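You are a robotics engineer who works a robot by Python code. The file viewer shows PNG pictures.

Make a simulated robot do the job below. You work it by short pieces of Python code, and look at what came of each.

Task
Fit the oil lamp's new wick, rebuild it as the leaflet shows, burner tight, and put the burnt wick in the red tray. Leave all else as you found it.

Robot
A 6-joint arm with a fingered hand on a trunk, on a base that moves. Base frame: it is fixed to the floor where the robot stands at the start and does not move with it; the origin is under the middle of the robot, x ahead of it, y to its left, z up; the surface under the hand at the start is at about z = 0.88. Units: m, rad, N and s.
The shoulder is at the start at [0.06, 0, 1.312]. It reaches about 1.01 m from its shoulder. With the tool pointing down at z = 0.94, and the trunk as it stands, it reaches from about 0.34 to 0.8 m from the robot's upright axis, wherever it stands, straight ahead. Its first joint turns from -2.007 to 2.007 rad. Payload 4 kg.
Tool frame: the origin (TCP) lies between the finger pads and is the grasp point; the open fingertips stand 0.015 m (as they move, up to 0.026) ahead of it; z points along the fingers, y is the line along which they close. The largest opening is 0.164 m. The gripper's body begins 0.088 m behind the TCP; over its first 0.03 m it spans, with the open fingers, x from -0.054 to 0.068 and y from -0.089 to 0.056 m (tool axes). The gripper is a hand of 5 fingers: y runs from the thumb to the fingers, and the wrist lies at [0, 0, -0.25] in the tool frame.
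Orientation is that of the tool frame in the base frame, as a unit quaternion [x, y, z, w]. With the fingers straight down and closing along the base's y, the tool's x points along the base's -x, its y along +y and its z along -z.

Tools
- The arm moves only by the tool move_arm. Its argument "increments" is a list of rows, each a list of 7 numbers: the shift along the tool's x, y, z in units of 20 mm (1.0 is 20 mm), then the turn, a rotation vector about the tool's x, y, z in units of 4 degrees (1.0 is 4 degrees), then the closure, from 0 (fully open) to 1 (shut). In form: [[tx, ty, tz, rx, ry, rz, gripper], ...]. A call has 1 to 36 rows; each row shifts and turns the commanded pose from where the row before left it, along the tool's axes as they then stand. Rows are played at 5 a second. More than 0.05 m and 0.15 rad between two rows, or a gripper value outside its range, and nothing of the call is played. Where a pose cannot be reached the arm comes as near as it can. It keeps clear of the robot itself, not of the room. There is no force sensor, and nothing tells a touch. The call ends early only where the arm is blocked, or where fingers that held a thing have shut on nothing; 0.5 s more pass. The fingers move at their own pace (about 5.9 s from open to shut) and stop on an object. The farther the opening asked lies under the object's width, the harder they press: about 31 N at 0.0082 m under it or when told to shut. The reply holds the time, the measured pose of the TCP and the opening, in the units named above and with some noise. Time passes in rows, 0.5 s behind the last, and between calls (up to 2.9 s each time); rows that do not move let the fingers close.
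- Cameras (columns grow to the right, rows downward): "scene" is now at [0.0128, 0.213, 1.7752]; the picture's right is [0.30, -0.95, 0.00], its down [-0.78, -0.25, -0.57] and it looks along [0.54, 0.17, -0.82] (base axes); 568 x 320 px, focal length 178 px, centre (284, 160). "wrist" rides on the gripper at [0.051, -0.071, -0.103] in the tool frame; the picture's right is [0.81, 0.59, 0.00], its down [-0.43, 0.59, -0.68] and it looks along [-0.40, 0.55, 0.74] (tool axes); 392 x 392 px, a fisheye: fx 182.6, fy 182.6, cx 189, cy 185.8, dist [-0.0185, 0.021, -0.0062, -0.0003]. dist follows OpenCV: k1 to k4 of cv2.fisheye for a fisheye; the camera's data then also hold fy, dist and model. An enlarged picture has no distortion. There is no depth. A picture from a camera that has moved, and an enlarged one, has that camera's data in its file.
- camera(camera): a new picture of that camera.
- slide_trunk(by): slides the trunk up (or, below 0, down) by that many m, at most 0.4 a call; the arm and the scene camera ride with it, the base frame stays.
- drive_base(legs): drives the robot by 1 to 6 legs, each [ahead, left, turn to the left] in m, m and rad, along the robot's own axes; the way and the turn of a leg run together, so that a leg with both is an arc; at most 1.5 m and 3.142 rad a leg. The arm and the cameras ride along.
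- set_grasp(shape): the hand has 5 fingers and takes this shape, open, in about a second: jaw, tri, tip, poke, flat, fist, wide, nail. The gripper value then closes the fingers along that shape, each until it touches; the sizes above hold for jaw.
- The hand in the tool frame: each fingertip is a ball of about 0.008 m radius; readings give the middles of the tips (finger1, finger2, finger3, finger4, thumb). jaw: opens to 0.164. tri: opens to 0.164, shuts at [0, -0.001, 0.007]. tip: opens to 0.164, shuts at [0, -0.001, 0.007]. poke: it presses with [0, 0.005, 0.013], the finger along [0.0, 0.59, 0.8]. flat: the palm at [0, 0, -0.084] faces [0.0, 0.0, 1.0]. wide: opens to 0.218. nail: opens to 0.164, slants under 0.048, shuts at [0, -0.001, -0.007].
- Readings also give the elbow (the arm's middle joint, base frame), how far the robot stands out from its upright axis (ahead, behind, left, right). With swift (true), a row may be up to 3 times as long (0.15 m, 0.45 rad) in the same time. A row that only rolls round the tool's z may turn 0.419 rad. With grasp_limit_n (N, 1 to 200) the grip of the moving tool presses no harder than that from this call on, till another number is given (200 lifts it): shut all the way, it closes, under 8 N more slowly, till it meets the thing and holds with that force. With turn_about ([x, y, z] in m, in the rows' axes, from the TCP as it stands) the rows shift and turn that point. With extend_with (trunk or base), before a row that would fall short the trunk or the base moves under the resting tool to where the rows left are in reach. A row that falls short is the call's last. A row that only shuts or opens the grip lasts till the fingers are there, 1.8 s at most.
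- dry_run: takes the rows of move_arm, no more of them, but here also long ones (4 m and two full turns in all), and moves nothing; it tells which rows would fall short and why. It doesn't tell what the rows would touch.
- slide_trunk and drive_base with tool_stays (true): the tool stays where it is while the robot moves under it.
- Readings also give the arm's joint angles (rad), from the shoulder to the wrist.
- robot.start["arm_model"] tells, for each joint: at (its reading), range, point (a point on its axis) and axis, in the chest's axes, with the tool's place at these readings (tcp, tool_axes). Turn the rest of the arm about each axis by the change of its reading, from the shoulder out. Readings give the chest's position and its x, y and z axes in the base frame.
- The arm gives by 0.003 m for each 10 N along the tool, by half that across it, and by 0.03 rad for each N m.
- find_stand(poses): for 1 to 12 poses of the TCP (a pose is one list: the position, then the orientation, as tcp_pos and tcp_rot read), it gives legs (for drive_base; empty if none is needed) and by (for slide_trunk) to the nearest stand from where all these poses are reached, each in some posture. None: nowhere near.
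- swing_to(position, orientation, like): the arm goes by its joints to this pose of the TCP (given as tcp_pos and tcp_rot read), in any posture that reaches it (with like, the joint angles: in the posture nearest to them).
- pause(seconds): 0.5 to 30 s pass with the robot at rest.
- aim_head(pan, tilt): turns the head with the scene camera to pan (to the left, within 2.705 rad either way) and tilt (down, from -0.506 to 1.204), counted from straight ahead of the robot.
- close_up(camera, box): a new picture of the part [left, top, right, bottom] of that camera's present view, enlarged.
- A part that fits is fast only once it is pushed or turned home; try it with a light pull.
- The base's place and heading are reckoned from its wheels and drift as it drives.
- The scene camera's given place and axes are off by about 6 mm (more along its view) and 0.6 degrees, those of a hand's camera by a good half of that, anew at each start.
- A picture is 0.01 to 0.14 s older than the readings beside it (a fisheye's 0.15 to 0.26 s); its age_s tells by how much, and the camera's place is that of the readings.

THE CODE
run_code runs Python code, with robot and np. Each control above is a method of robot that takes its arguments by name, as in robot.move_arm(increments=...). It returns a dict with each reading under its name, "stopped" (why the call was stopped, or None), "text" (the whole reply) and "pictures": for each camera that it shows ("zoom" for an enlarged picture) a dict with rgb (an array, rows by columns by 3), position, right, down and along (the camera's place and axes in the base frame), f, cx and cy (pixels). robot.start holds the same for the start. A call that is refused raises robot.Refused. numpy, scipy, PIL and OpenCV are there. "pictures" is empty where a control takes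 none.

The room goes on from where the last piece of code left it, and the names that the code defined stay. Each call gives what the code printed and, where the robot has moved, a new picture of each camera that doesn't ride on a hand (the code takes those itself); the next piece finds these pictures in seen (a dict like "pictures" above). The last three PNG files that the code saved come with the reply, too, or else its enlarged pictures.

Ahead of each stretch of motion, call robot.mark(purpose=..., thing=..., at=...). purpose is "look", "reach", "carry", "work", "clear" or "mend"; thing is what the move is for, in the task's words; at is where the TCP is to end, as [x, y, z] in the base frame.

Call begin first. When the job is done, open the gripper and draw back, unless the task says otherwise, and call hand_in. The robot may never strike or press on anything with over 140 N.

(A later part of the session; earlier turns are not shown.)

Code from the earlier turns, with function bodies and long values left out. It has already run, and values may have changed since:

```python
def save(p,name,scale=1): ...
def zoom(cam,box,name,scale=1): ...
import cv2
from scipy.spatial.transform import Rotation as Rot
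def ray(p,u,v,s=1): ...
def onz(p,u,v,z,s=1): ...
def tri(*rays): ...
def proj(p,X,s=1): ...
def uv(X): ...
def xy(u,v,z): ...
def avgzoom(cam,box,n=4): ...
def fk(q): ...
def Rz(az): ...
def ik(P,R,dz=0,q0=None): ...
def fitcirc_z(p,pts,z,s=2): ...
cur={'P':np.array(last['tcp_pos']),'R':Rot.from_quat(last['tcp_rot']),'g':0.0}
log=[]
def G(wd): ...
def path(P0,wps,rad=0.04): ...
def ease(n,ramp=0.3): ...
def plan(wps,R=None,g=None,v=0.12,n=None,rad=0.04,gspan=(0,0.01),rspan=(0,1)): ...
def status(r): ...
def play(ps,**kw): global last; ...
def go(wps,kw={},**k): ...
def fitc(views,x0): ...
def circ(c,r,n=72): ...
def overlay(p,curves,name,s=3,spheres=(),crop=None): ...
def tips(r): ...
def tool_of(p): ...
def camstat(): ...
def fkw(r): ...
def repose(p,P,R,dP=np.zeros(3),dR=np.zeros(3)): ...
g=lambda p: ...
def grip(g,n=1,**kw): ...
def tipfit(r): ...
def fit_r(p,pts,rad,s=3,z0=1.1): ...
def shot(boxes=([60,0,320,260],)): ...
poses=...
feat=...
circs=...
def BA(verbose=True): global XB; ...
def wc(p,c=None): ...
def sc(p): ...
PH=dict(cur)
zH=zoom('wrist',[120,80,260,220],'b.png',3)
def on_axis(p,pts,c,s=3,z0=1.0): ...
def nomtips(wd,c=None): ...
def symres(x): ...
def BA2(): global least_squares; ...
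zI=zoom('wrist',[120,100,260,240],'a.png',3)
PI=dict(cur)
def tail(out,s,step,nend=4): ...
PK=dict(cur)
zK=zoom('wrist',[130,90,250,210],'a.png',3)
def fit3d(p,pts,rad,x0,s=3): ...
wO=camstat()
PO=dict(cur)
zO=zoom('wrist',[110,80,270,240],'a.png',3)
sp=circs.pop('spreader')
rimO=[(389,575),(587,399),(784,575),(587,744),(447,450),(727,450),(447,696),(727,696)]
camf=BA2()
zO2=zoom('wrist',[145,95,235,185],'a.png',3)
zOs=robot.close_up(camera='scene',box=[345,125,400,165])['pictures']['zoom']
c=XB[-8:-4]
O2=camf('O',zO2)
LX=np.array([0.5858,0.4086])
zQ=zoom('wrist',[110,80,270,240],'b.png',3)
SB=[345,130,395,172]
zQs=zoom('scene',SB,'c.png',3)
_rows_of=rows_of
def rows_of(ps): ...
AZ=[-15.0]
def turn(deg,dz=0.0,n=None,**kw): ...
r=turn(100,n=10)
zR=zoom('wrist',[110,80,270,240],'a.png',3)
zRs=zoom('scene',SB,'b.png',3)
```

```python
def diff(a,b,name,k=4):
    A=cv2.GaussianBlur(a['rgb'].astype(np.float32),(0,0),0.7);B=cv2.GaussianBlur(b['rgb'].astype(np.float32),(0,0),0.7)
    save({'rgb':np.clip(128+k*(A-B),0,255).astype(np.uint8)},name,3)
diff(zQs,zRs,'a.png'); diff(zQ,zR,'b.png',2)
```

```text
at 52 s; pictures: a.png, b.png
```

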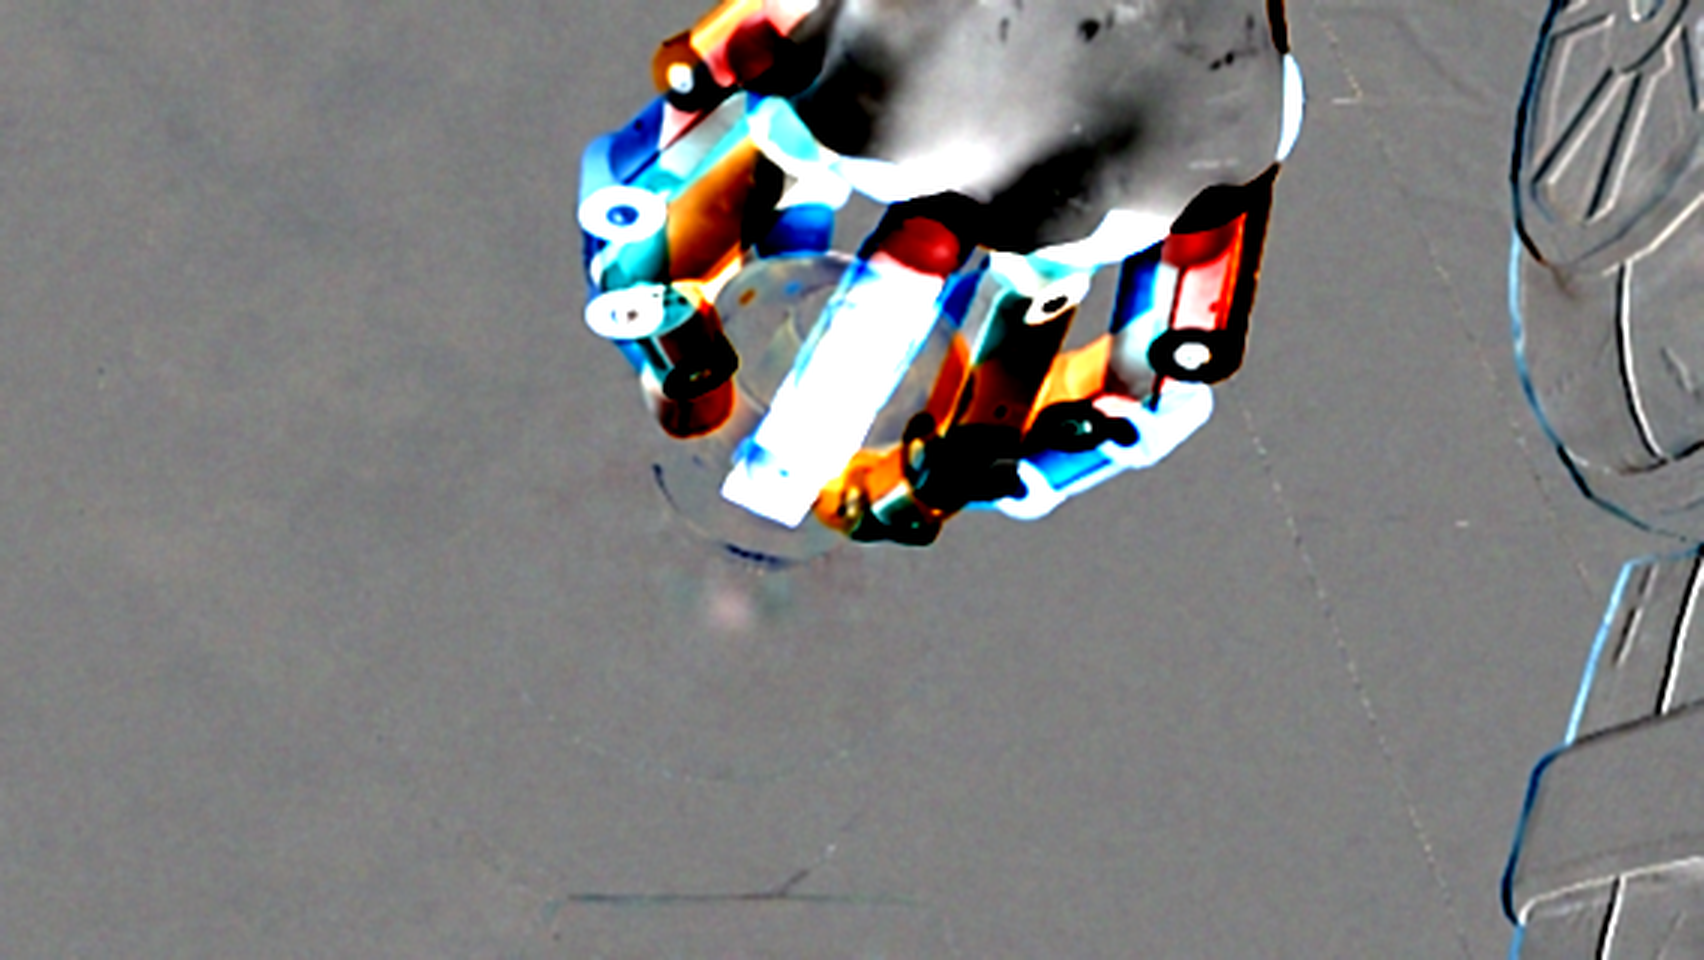

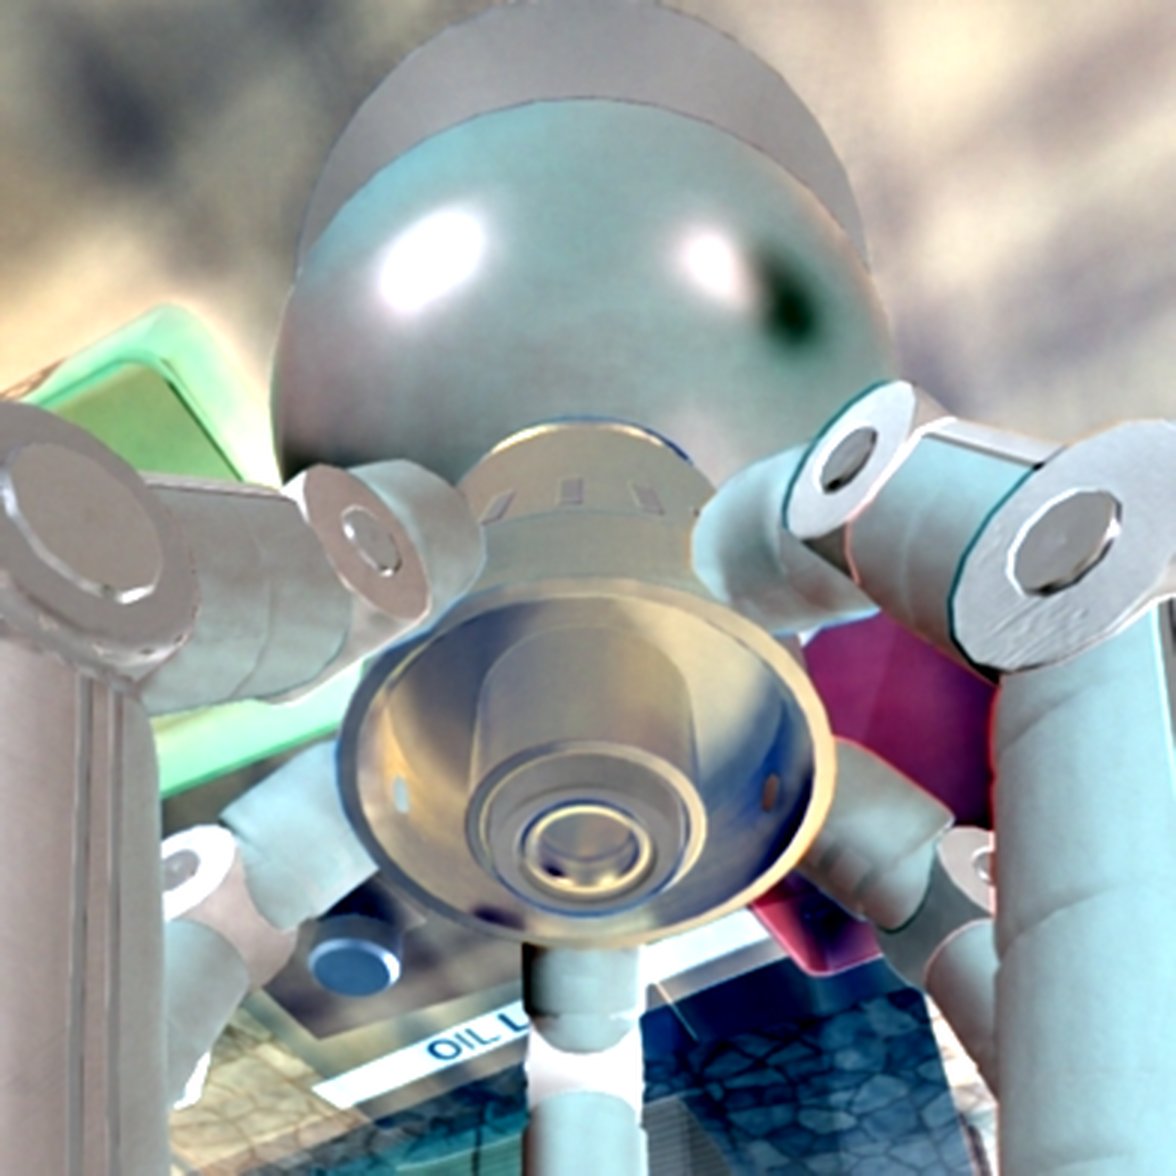

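```python
r=turn(110,dz=0.0008,n=17)
zS=zoom('wrist',[110,80,270,240],'a.png',2); zSs=robot.close_up(camera='scene',box=SB)['pictures']['zoom']
if r['stopped'] is None:
    r=turn(110,dz=0.0010,n=17); tipfit(r)
    wT=camstat(); PT=dict(cur); zT=zoom('wrist',[110,80,270,240],'b.png',3); zTs=zoom('scene',SB,'c.png',3)
```

```text
t 56.0 stopped None tcp [0.5858 0.4091 1.0418] err mm [ 0.   1.1 -1.5] rot err deg [0.08 0.22 0.05] w 0.0535 q [0.063, 0.948, 0.0, 1.21, 0.002, 0.984, -0.935] trunk [-0.84, 0.15]
t 59.6 stopped None tcp [0.5866 0.4095 1.0434] err mm [ 0.8  1.5 -0.9] rot err deg [-0.23  0.12 -0.07] w 0.0535 q [0.061, 0.948, 0.0, 1.208, -0.002, 0.986, -2.85] trunk [-0.84, 0.15]
tip radii [33.6 33.9 33.3 31.8 33. ] z [5.3 5.7 5.  6.  5.5] centre(base) mm [-0.7 -0.6  0. ] dia 50.2
cam-tcp [0.586  0.4087 1.0449] err mm [0.2 0.7 0.6] rot [-0.05  0.27 -0.  ]
at 60 s; pictures: scene, a.png, b.png, c.png
```

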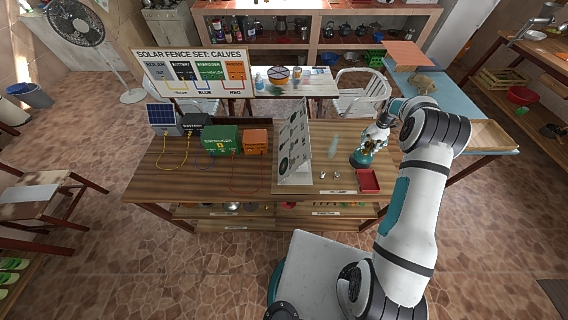

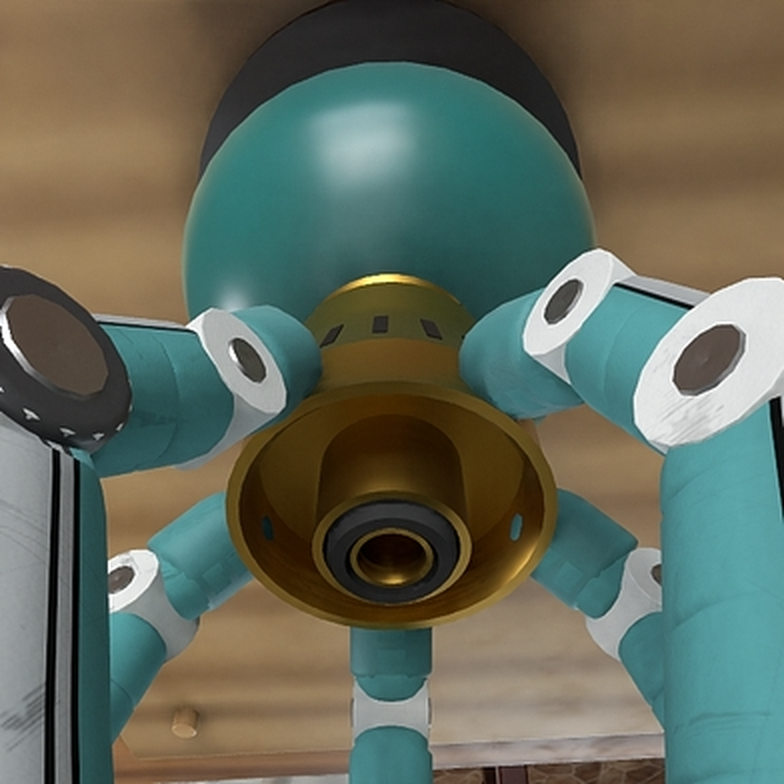

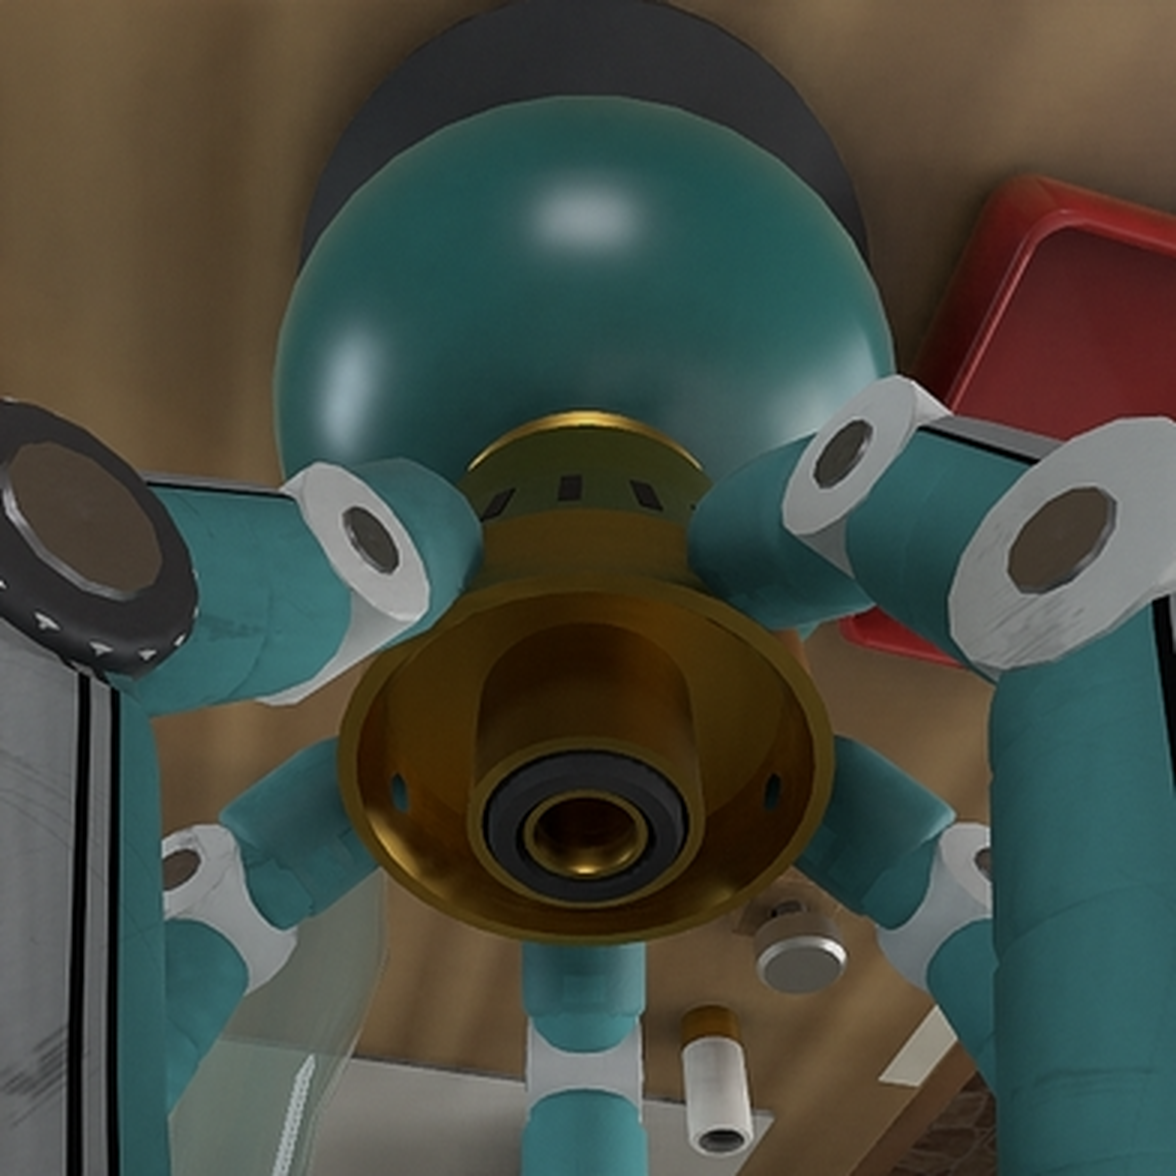

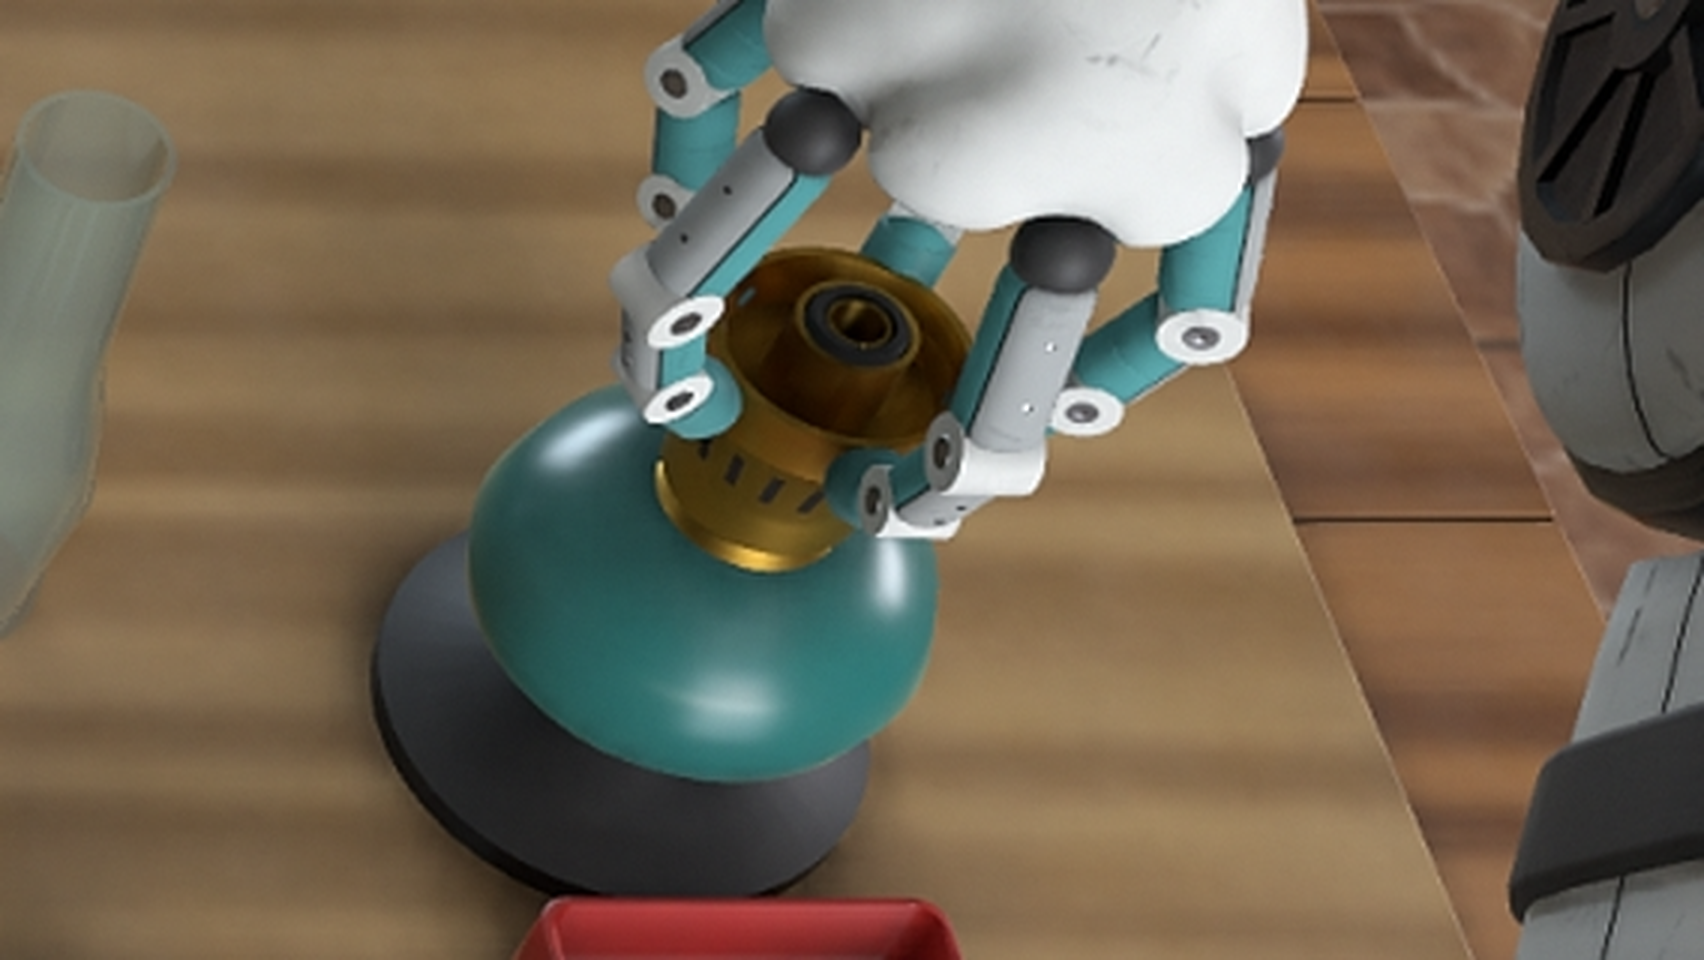

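```python
r=go([cur['P']+[0,0,0.003]],n=3); tipfit(r)
wU=camstat(); PU=dict(cur); zU=zoom('wrist',[110,80,270,240],'b.png',3); zUs=robot.close_up(camera='scene',box=SB)['pictures']['zoom']; diff(zTs,zUs,'c.png')
```

```text
t 60.2 stopped None tcp [0.5865 0.4093 1.0438] err mm [ 0.7  1.3 -3.5] rot err deg [-0.2   0.28 -0.07] w 0.0535 q [0.061, 0.944, 0.0, 1.213, -0.002, 0.984, -2.848] trunk [-0.84, 0.15]
tip radii [34.3 33.9 33.3 31.8 33. ] z [5.8 5.7 5.  6.  5.5] centre(base) mm [-0.7 -0.9  0. ] dia 50.5
cam-tcp [0.586  0.4084 1.0454] err mm [ 0.2  0.4 -1.9] rot [-0.03  0.28 -0.08]
at 60 s; pictures: scene, b.png, c.png
```

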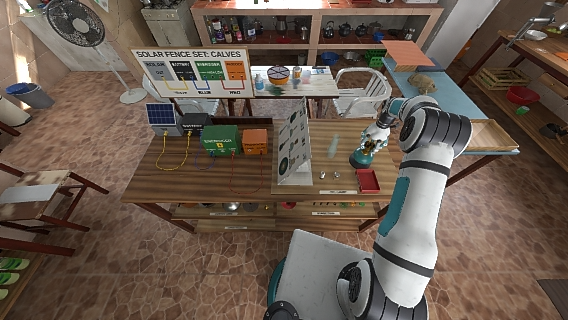

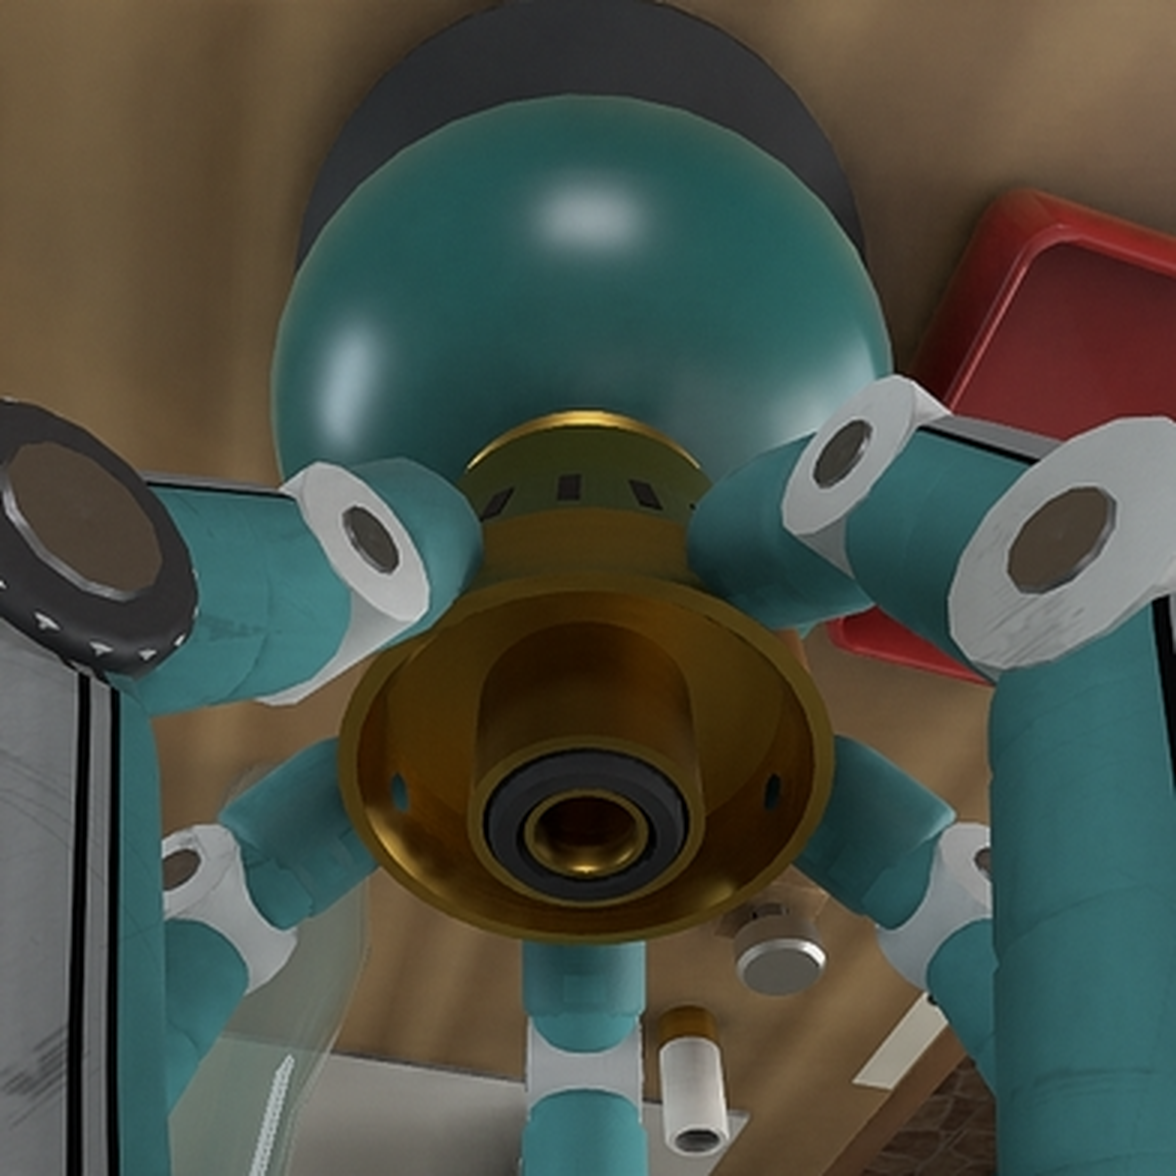

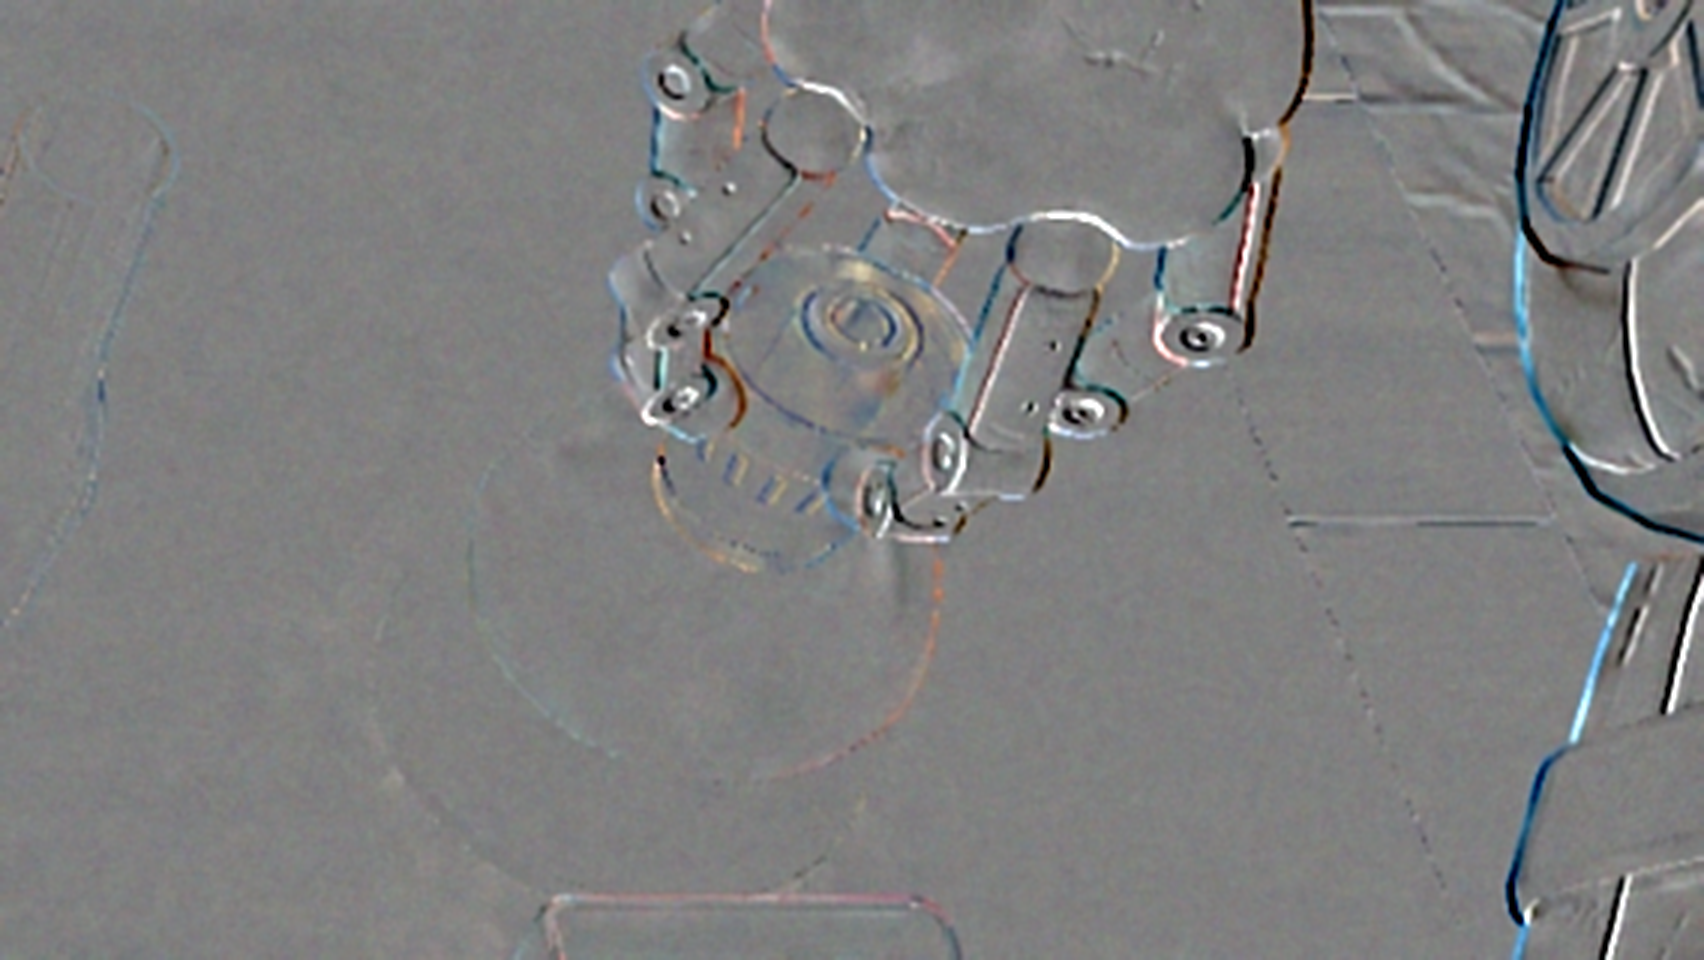

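```python
robot.mark(purpose='work',thing='burner',at=[0.5858,0.408,1.0443])
P=np.array([0.5858,0.408,1.0443]); go_=G(0.072)
ps=[(P,cur['R'],1.0),(P,cur['R'],go_)]+[(P,Rz(AZ[0]-320*e),go_) for e in ease(18,0.25)]
r=play(ps); AZ[0]-=320
zV0=zoom('wrist',[110,80,270,240],'a.png',2)
r=grip(1.0,1); tipfit(r)
zV=zoom('wrist',[110,80,270,240],'b.png',3)
def turn(deg,dz=0.0,n=None,pre=0.0,hold=1,**kw):
    if n is None: n=int(np.ceil(abs(deg)/(6.8 if (dz or pre) else 12)))
    ps=[(cur['P']+[0,0,pre+dz*e],Rz(AZ[0]+deg*e),cur['g']) for e in ease(n,0.25)]; ps+=[ps[-1]]*hold
    r=play(ps,**kw); AZ[0]+=deg; return r
r=turn(70,dz=0.0004,pre=0.001)
zW=zoom('wrist',[110,80,270,240],'c.png',3)
```

```text
t 65.9 stopped None tcp [0.5888 0.409  1.0456] err mm [3.  1.  1.3] rot err deg [0.07 0.09 0.09] w 0.0733 q [0.063, 0.949, 0.0, 1.201, 0.003, 0.991, 2.73] trunk [-0.84, 0.15]
t 67.6 stopped None tcp [0.5881 0.4086 1.0438] err mm [ 2.3  0.6 -0.5] rot err deg [0.22 0.12 0.09] w 0.0533 q [0.063, 0.948, 0.0, 1.204, 0.003, 0.99, 2.728] trunk [-0.84, 0.15]
tip radii [31.7 33.4 35.9 34.  31.5] z [6.1 4.9 4.8 5.9 5.9] centre(base) mm [-2.1  0.8  0. ] dia 50.7
t 70.2 stopped None tcp [0.5865 0.41   1.0441] err mm [ 0.7  2.  -1.6] rot err deg [ 0.23  0.23 -0.12] w 0.0533 q [0.063, 0.946, 0.0, 1.204, 0.005, 0.991, 1.51] trunk [-0.84, 0.15]
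at 70 s; pictures: scene, a.png, b.png, c.png
```

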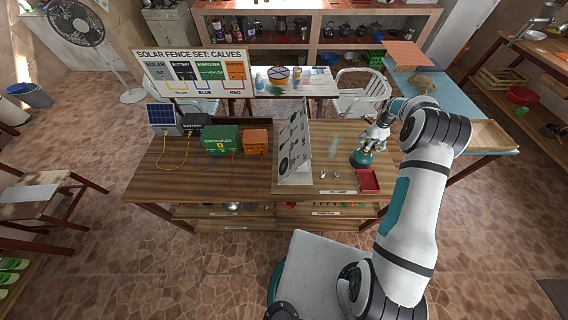

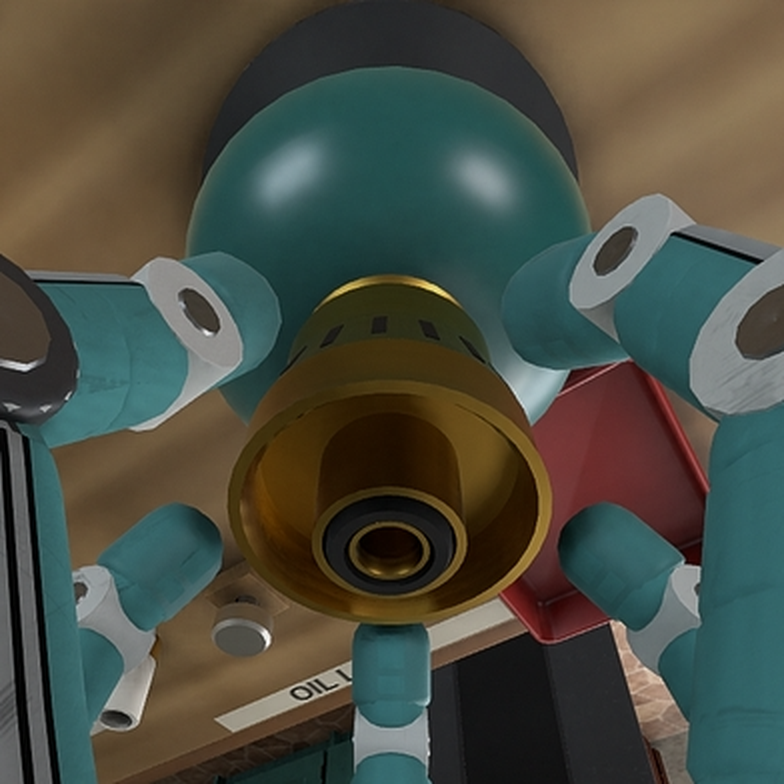

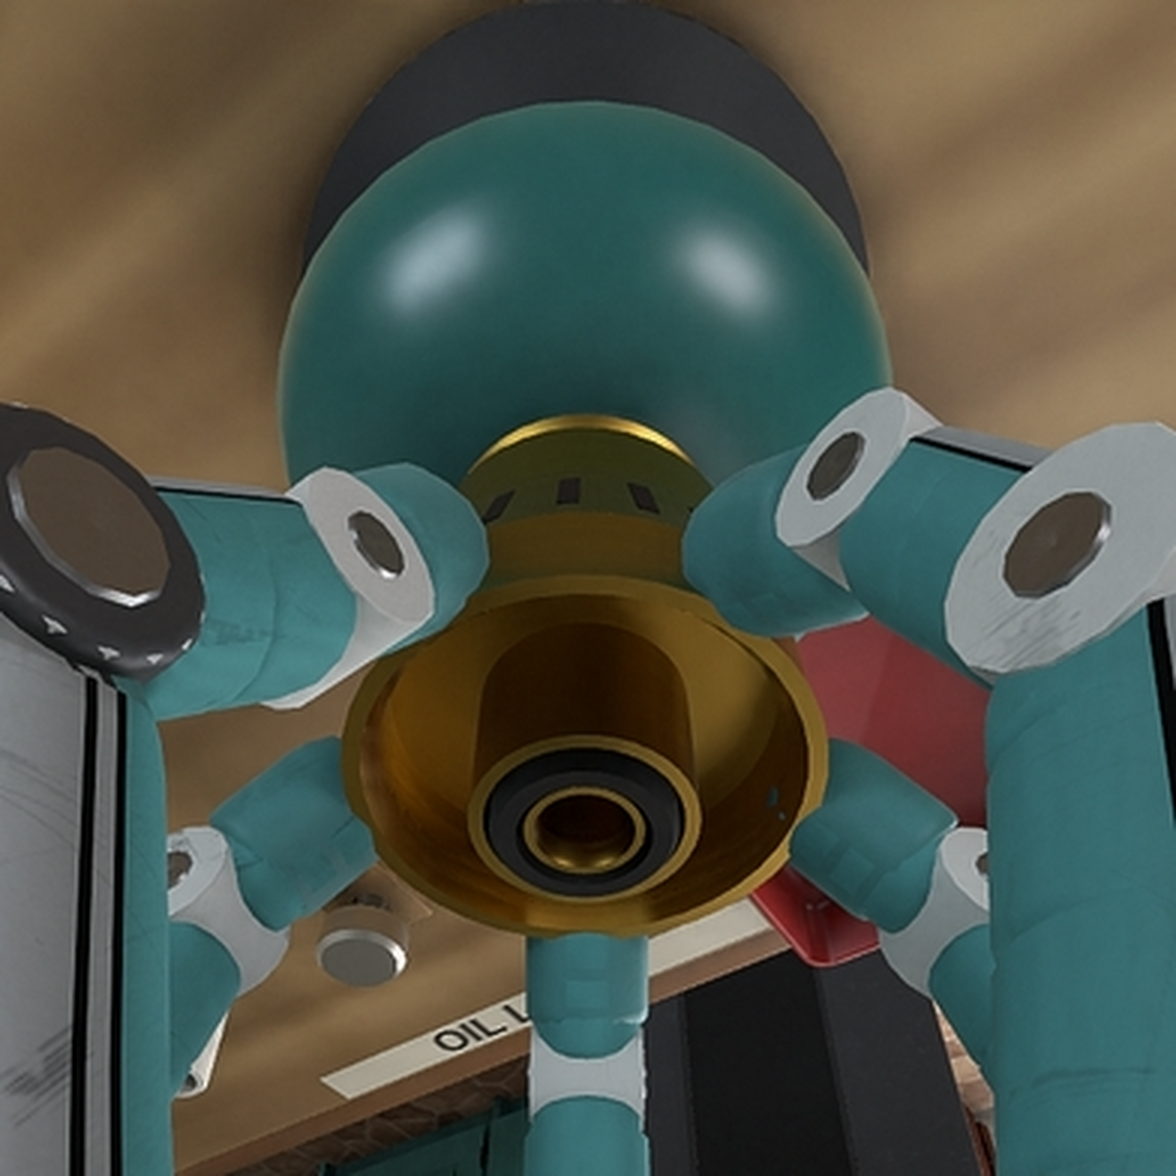

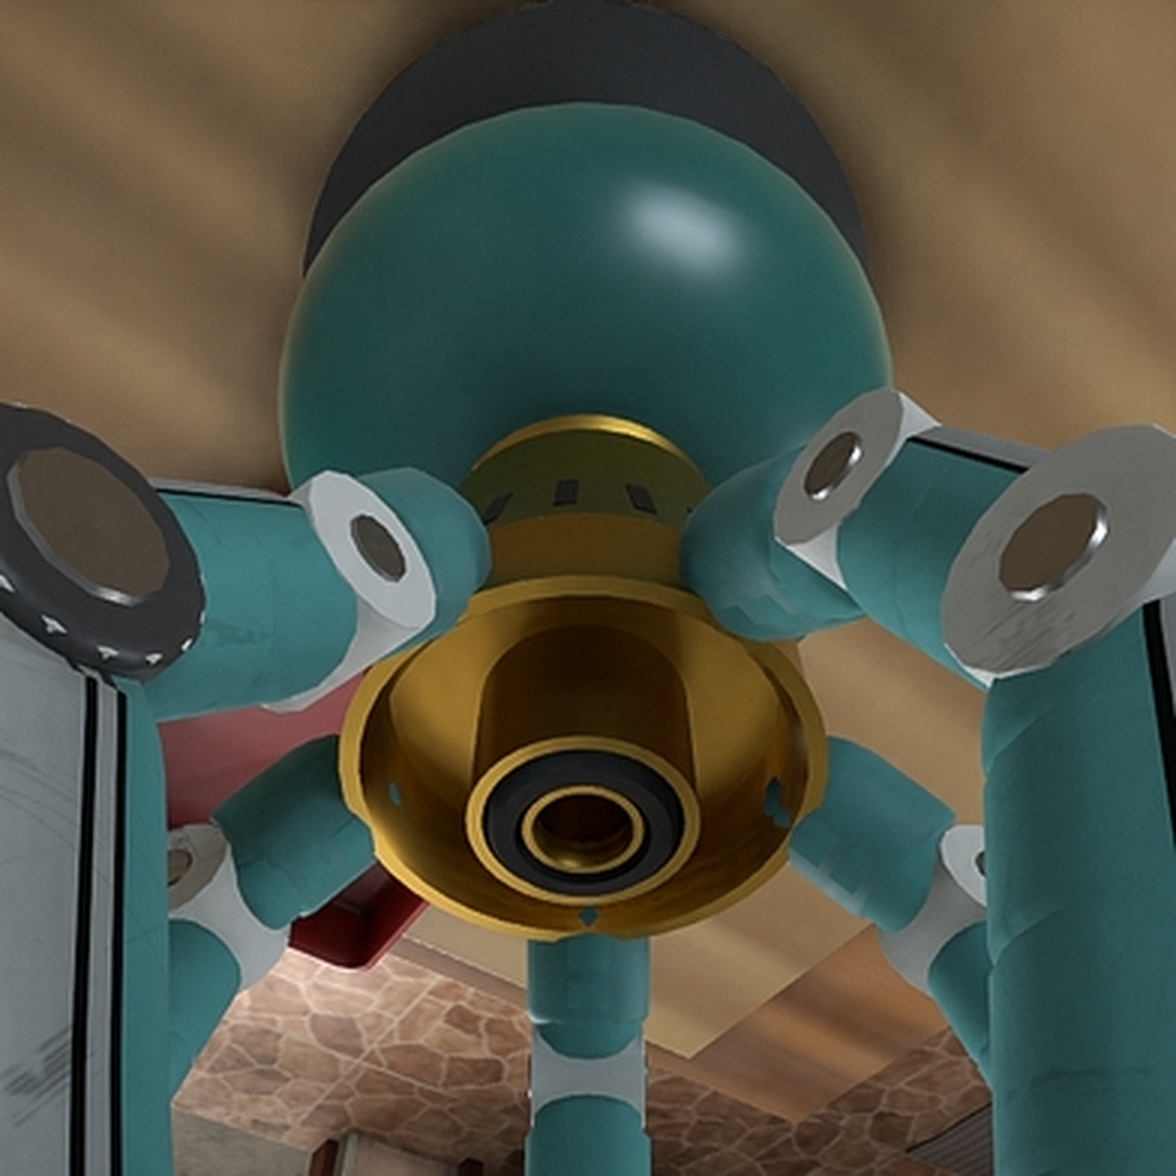

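```python
def fkz(r): p,M=fk(r['joint angles']); return (np.array(r['chest axes']).T@p+r['chest position']).round(4)
for c,r_ in log[-10:]: print(c['P'],fkz(r_),((fkz(r_)-c['P'])*1000).round(1))
r=turn(80,dz=0.0005); print(fkz(r))
zX=zoom('wrist',[110,80,270,240],'c.png',3)
```

```text
[0.5862 0.4085 1.085 ] [0.5864 0.407  1.0841] [ 0.2 -1.5 -0.9]
[0.5858 0.408  1.0425] [0.5856 0.4055 1.0415] [-0.2 -2.5 -1. ]
[0.5858 0.408  1.0425] [0.5859 0.4073 1.042 ] [ 0.1 -0.7 -0.5]
[0.5858 0.408  1.0425] [0.5853 0.4067 1.0423] [-0.5 -1.3 -0.2]
[0.5858 0.408  1.0433] [0.5856 0.4069 1.0428] [-0.2 -1.1 -0.5]
[0.5858 0.408  1.0443] [0.5857 0.4074 1.0438] [-0.1 -0.6 -0.5]
[0.5858 0.408  1.0473] [0.5851 0.4067 1.0442] [-0.7 -1.3 -3.1]
[0.5858 0.408  1.0443] [0.586  0.407  1.0455] [ 0.2 -1.   1.2]
[0.5858 0.408  1.0443] [0.5855 0.4071 1.0448] [-0.3 -0.9  0.5]
[0.5858 0.408  1.0457] [0.5871 0.4074 1.0468] [ 1.3 -0.6  1.1]
t 72.9 stopped None tcp [0.584  0.4108 1.0464] err mm [-1.8  2.8  0.2] rot err deg [ 0.03  0.32 -0.1 ] w 0.0537 q [0.061, 0.944, 0.0, 1.21, 0.002, 0.991, 0.117] trunk [-0.84, 0.15]
[0.5846 0.408  1.0462]
at 73 s; pictures: scene, c.png
```

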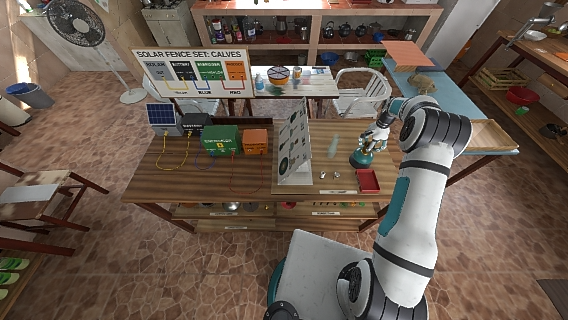

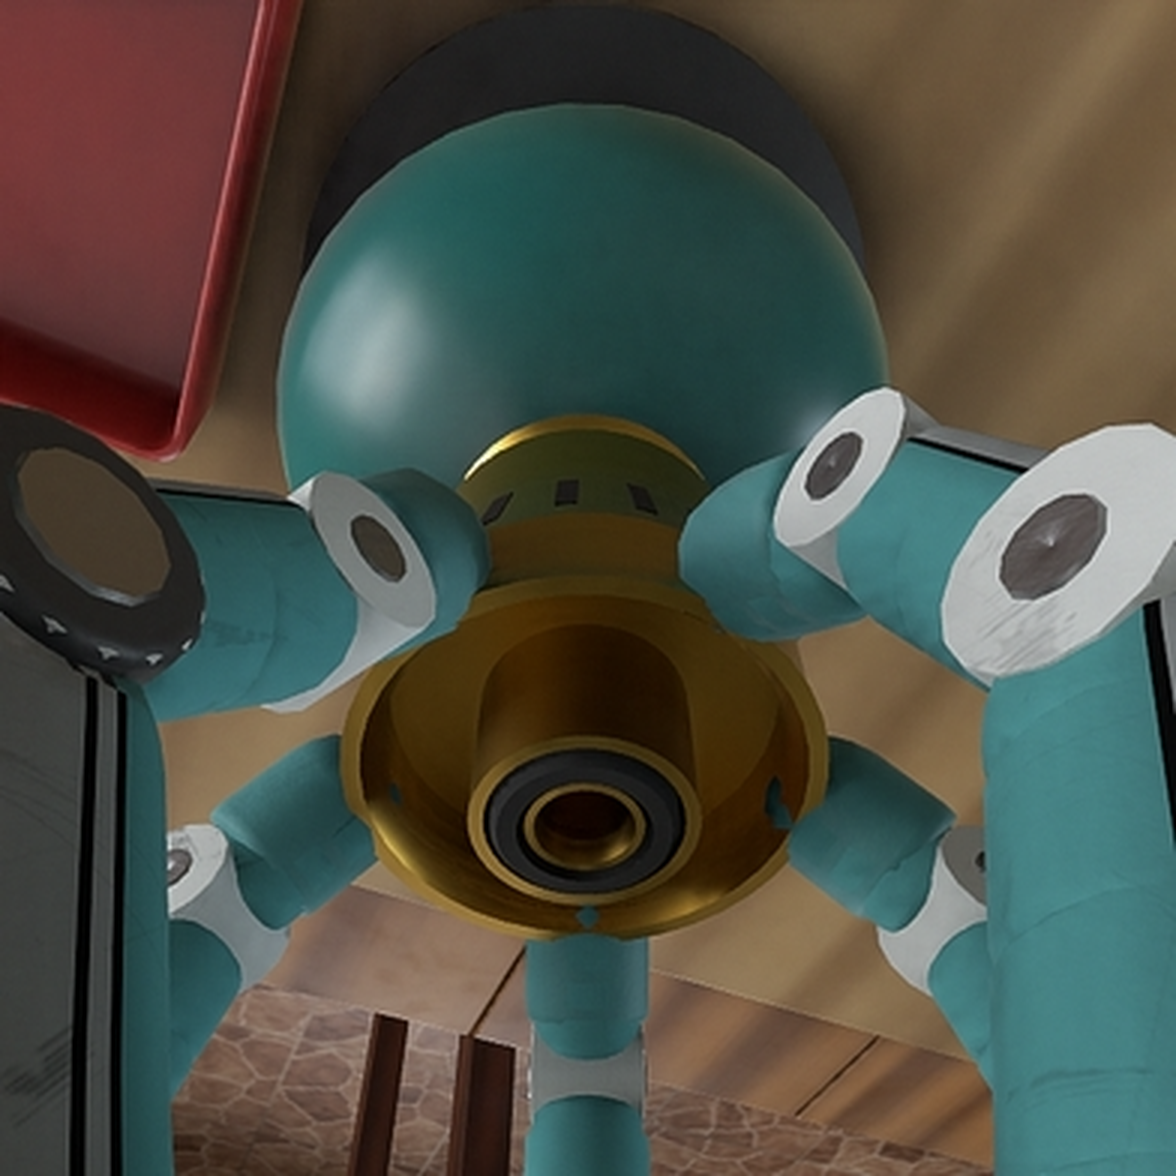

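```python
r=turn(90,dz=0.0012,pre=0.001); print(fkz(r))
zY=zoom('wrist',[110,80,270,240],'c.png',3)
```

```text
t 76.3 stopped None tcp [0.5845 0.4093 1.0463] err mm [-1.3  1.3 -2.1] rot err deg [0.01 0.11 0.13] w 0.0537 q [0.063, 0.939, 0.0, 1.216, -0.002, 0.986, -1.459] trunk [-0.84, 0.15]
[0.5854 0.4064 1.047 ]
at 76 s; pictures: scene, c.png
```

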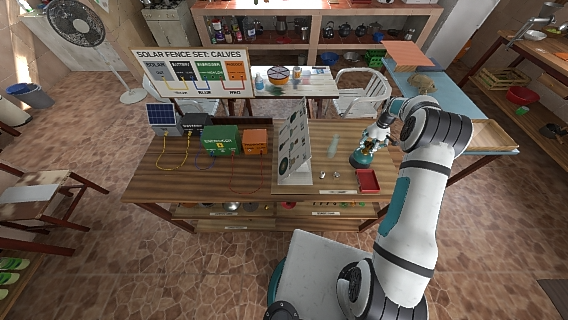

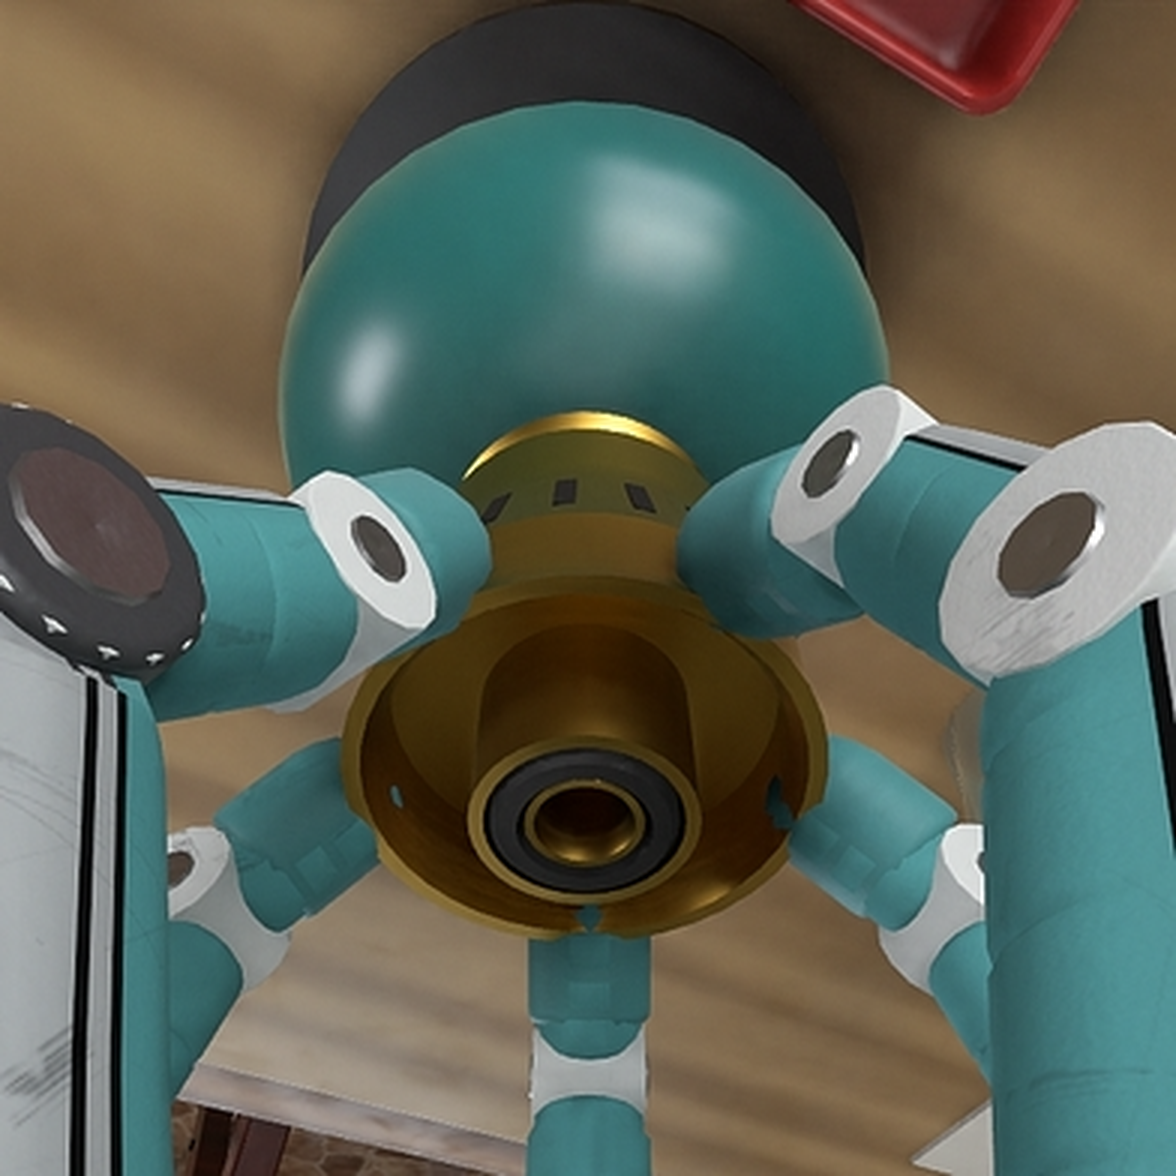

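```python
r=turn(80,dz=0.0007); print(fkz(r))
zZ=zoom('wrist',[110,80,270,240],'c.png',3); zZs=zoom('scene',SB,'b.png',2)
```

```text
t 79.2 stopped None tcp [0.5858 0.409  1.0474] err mm [ 0.   1.  -1.7] rot err deg [0.09 0.07 0.09] w 0.0536 q [0.063, 0.939, 0.0, 1.213, 0.002, 0.986, -2.855] trunk [-0.84, 0.15]
[0.5866 0.4067 1.0489]
at 79 s; pictures: scene, c.png, b.png
```

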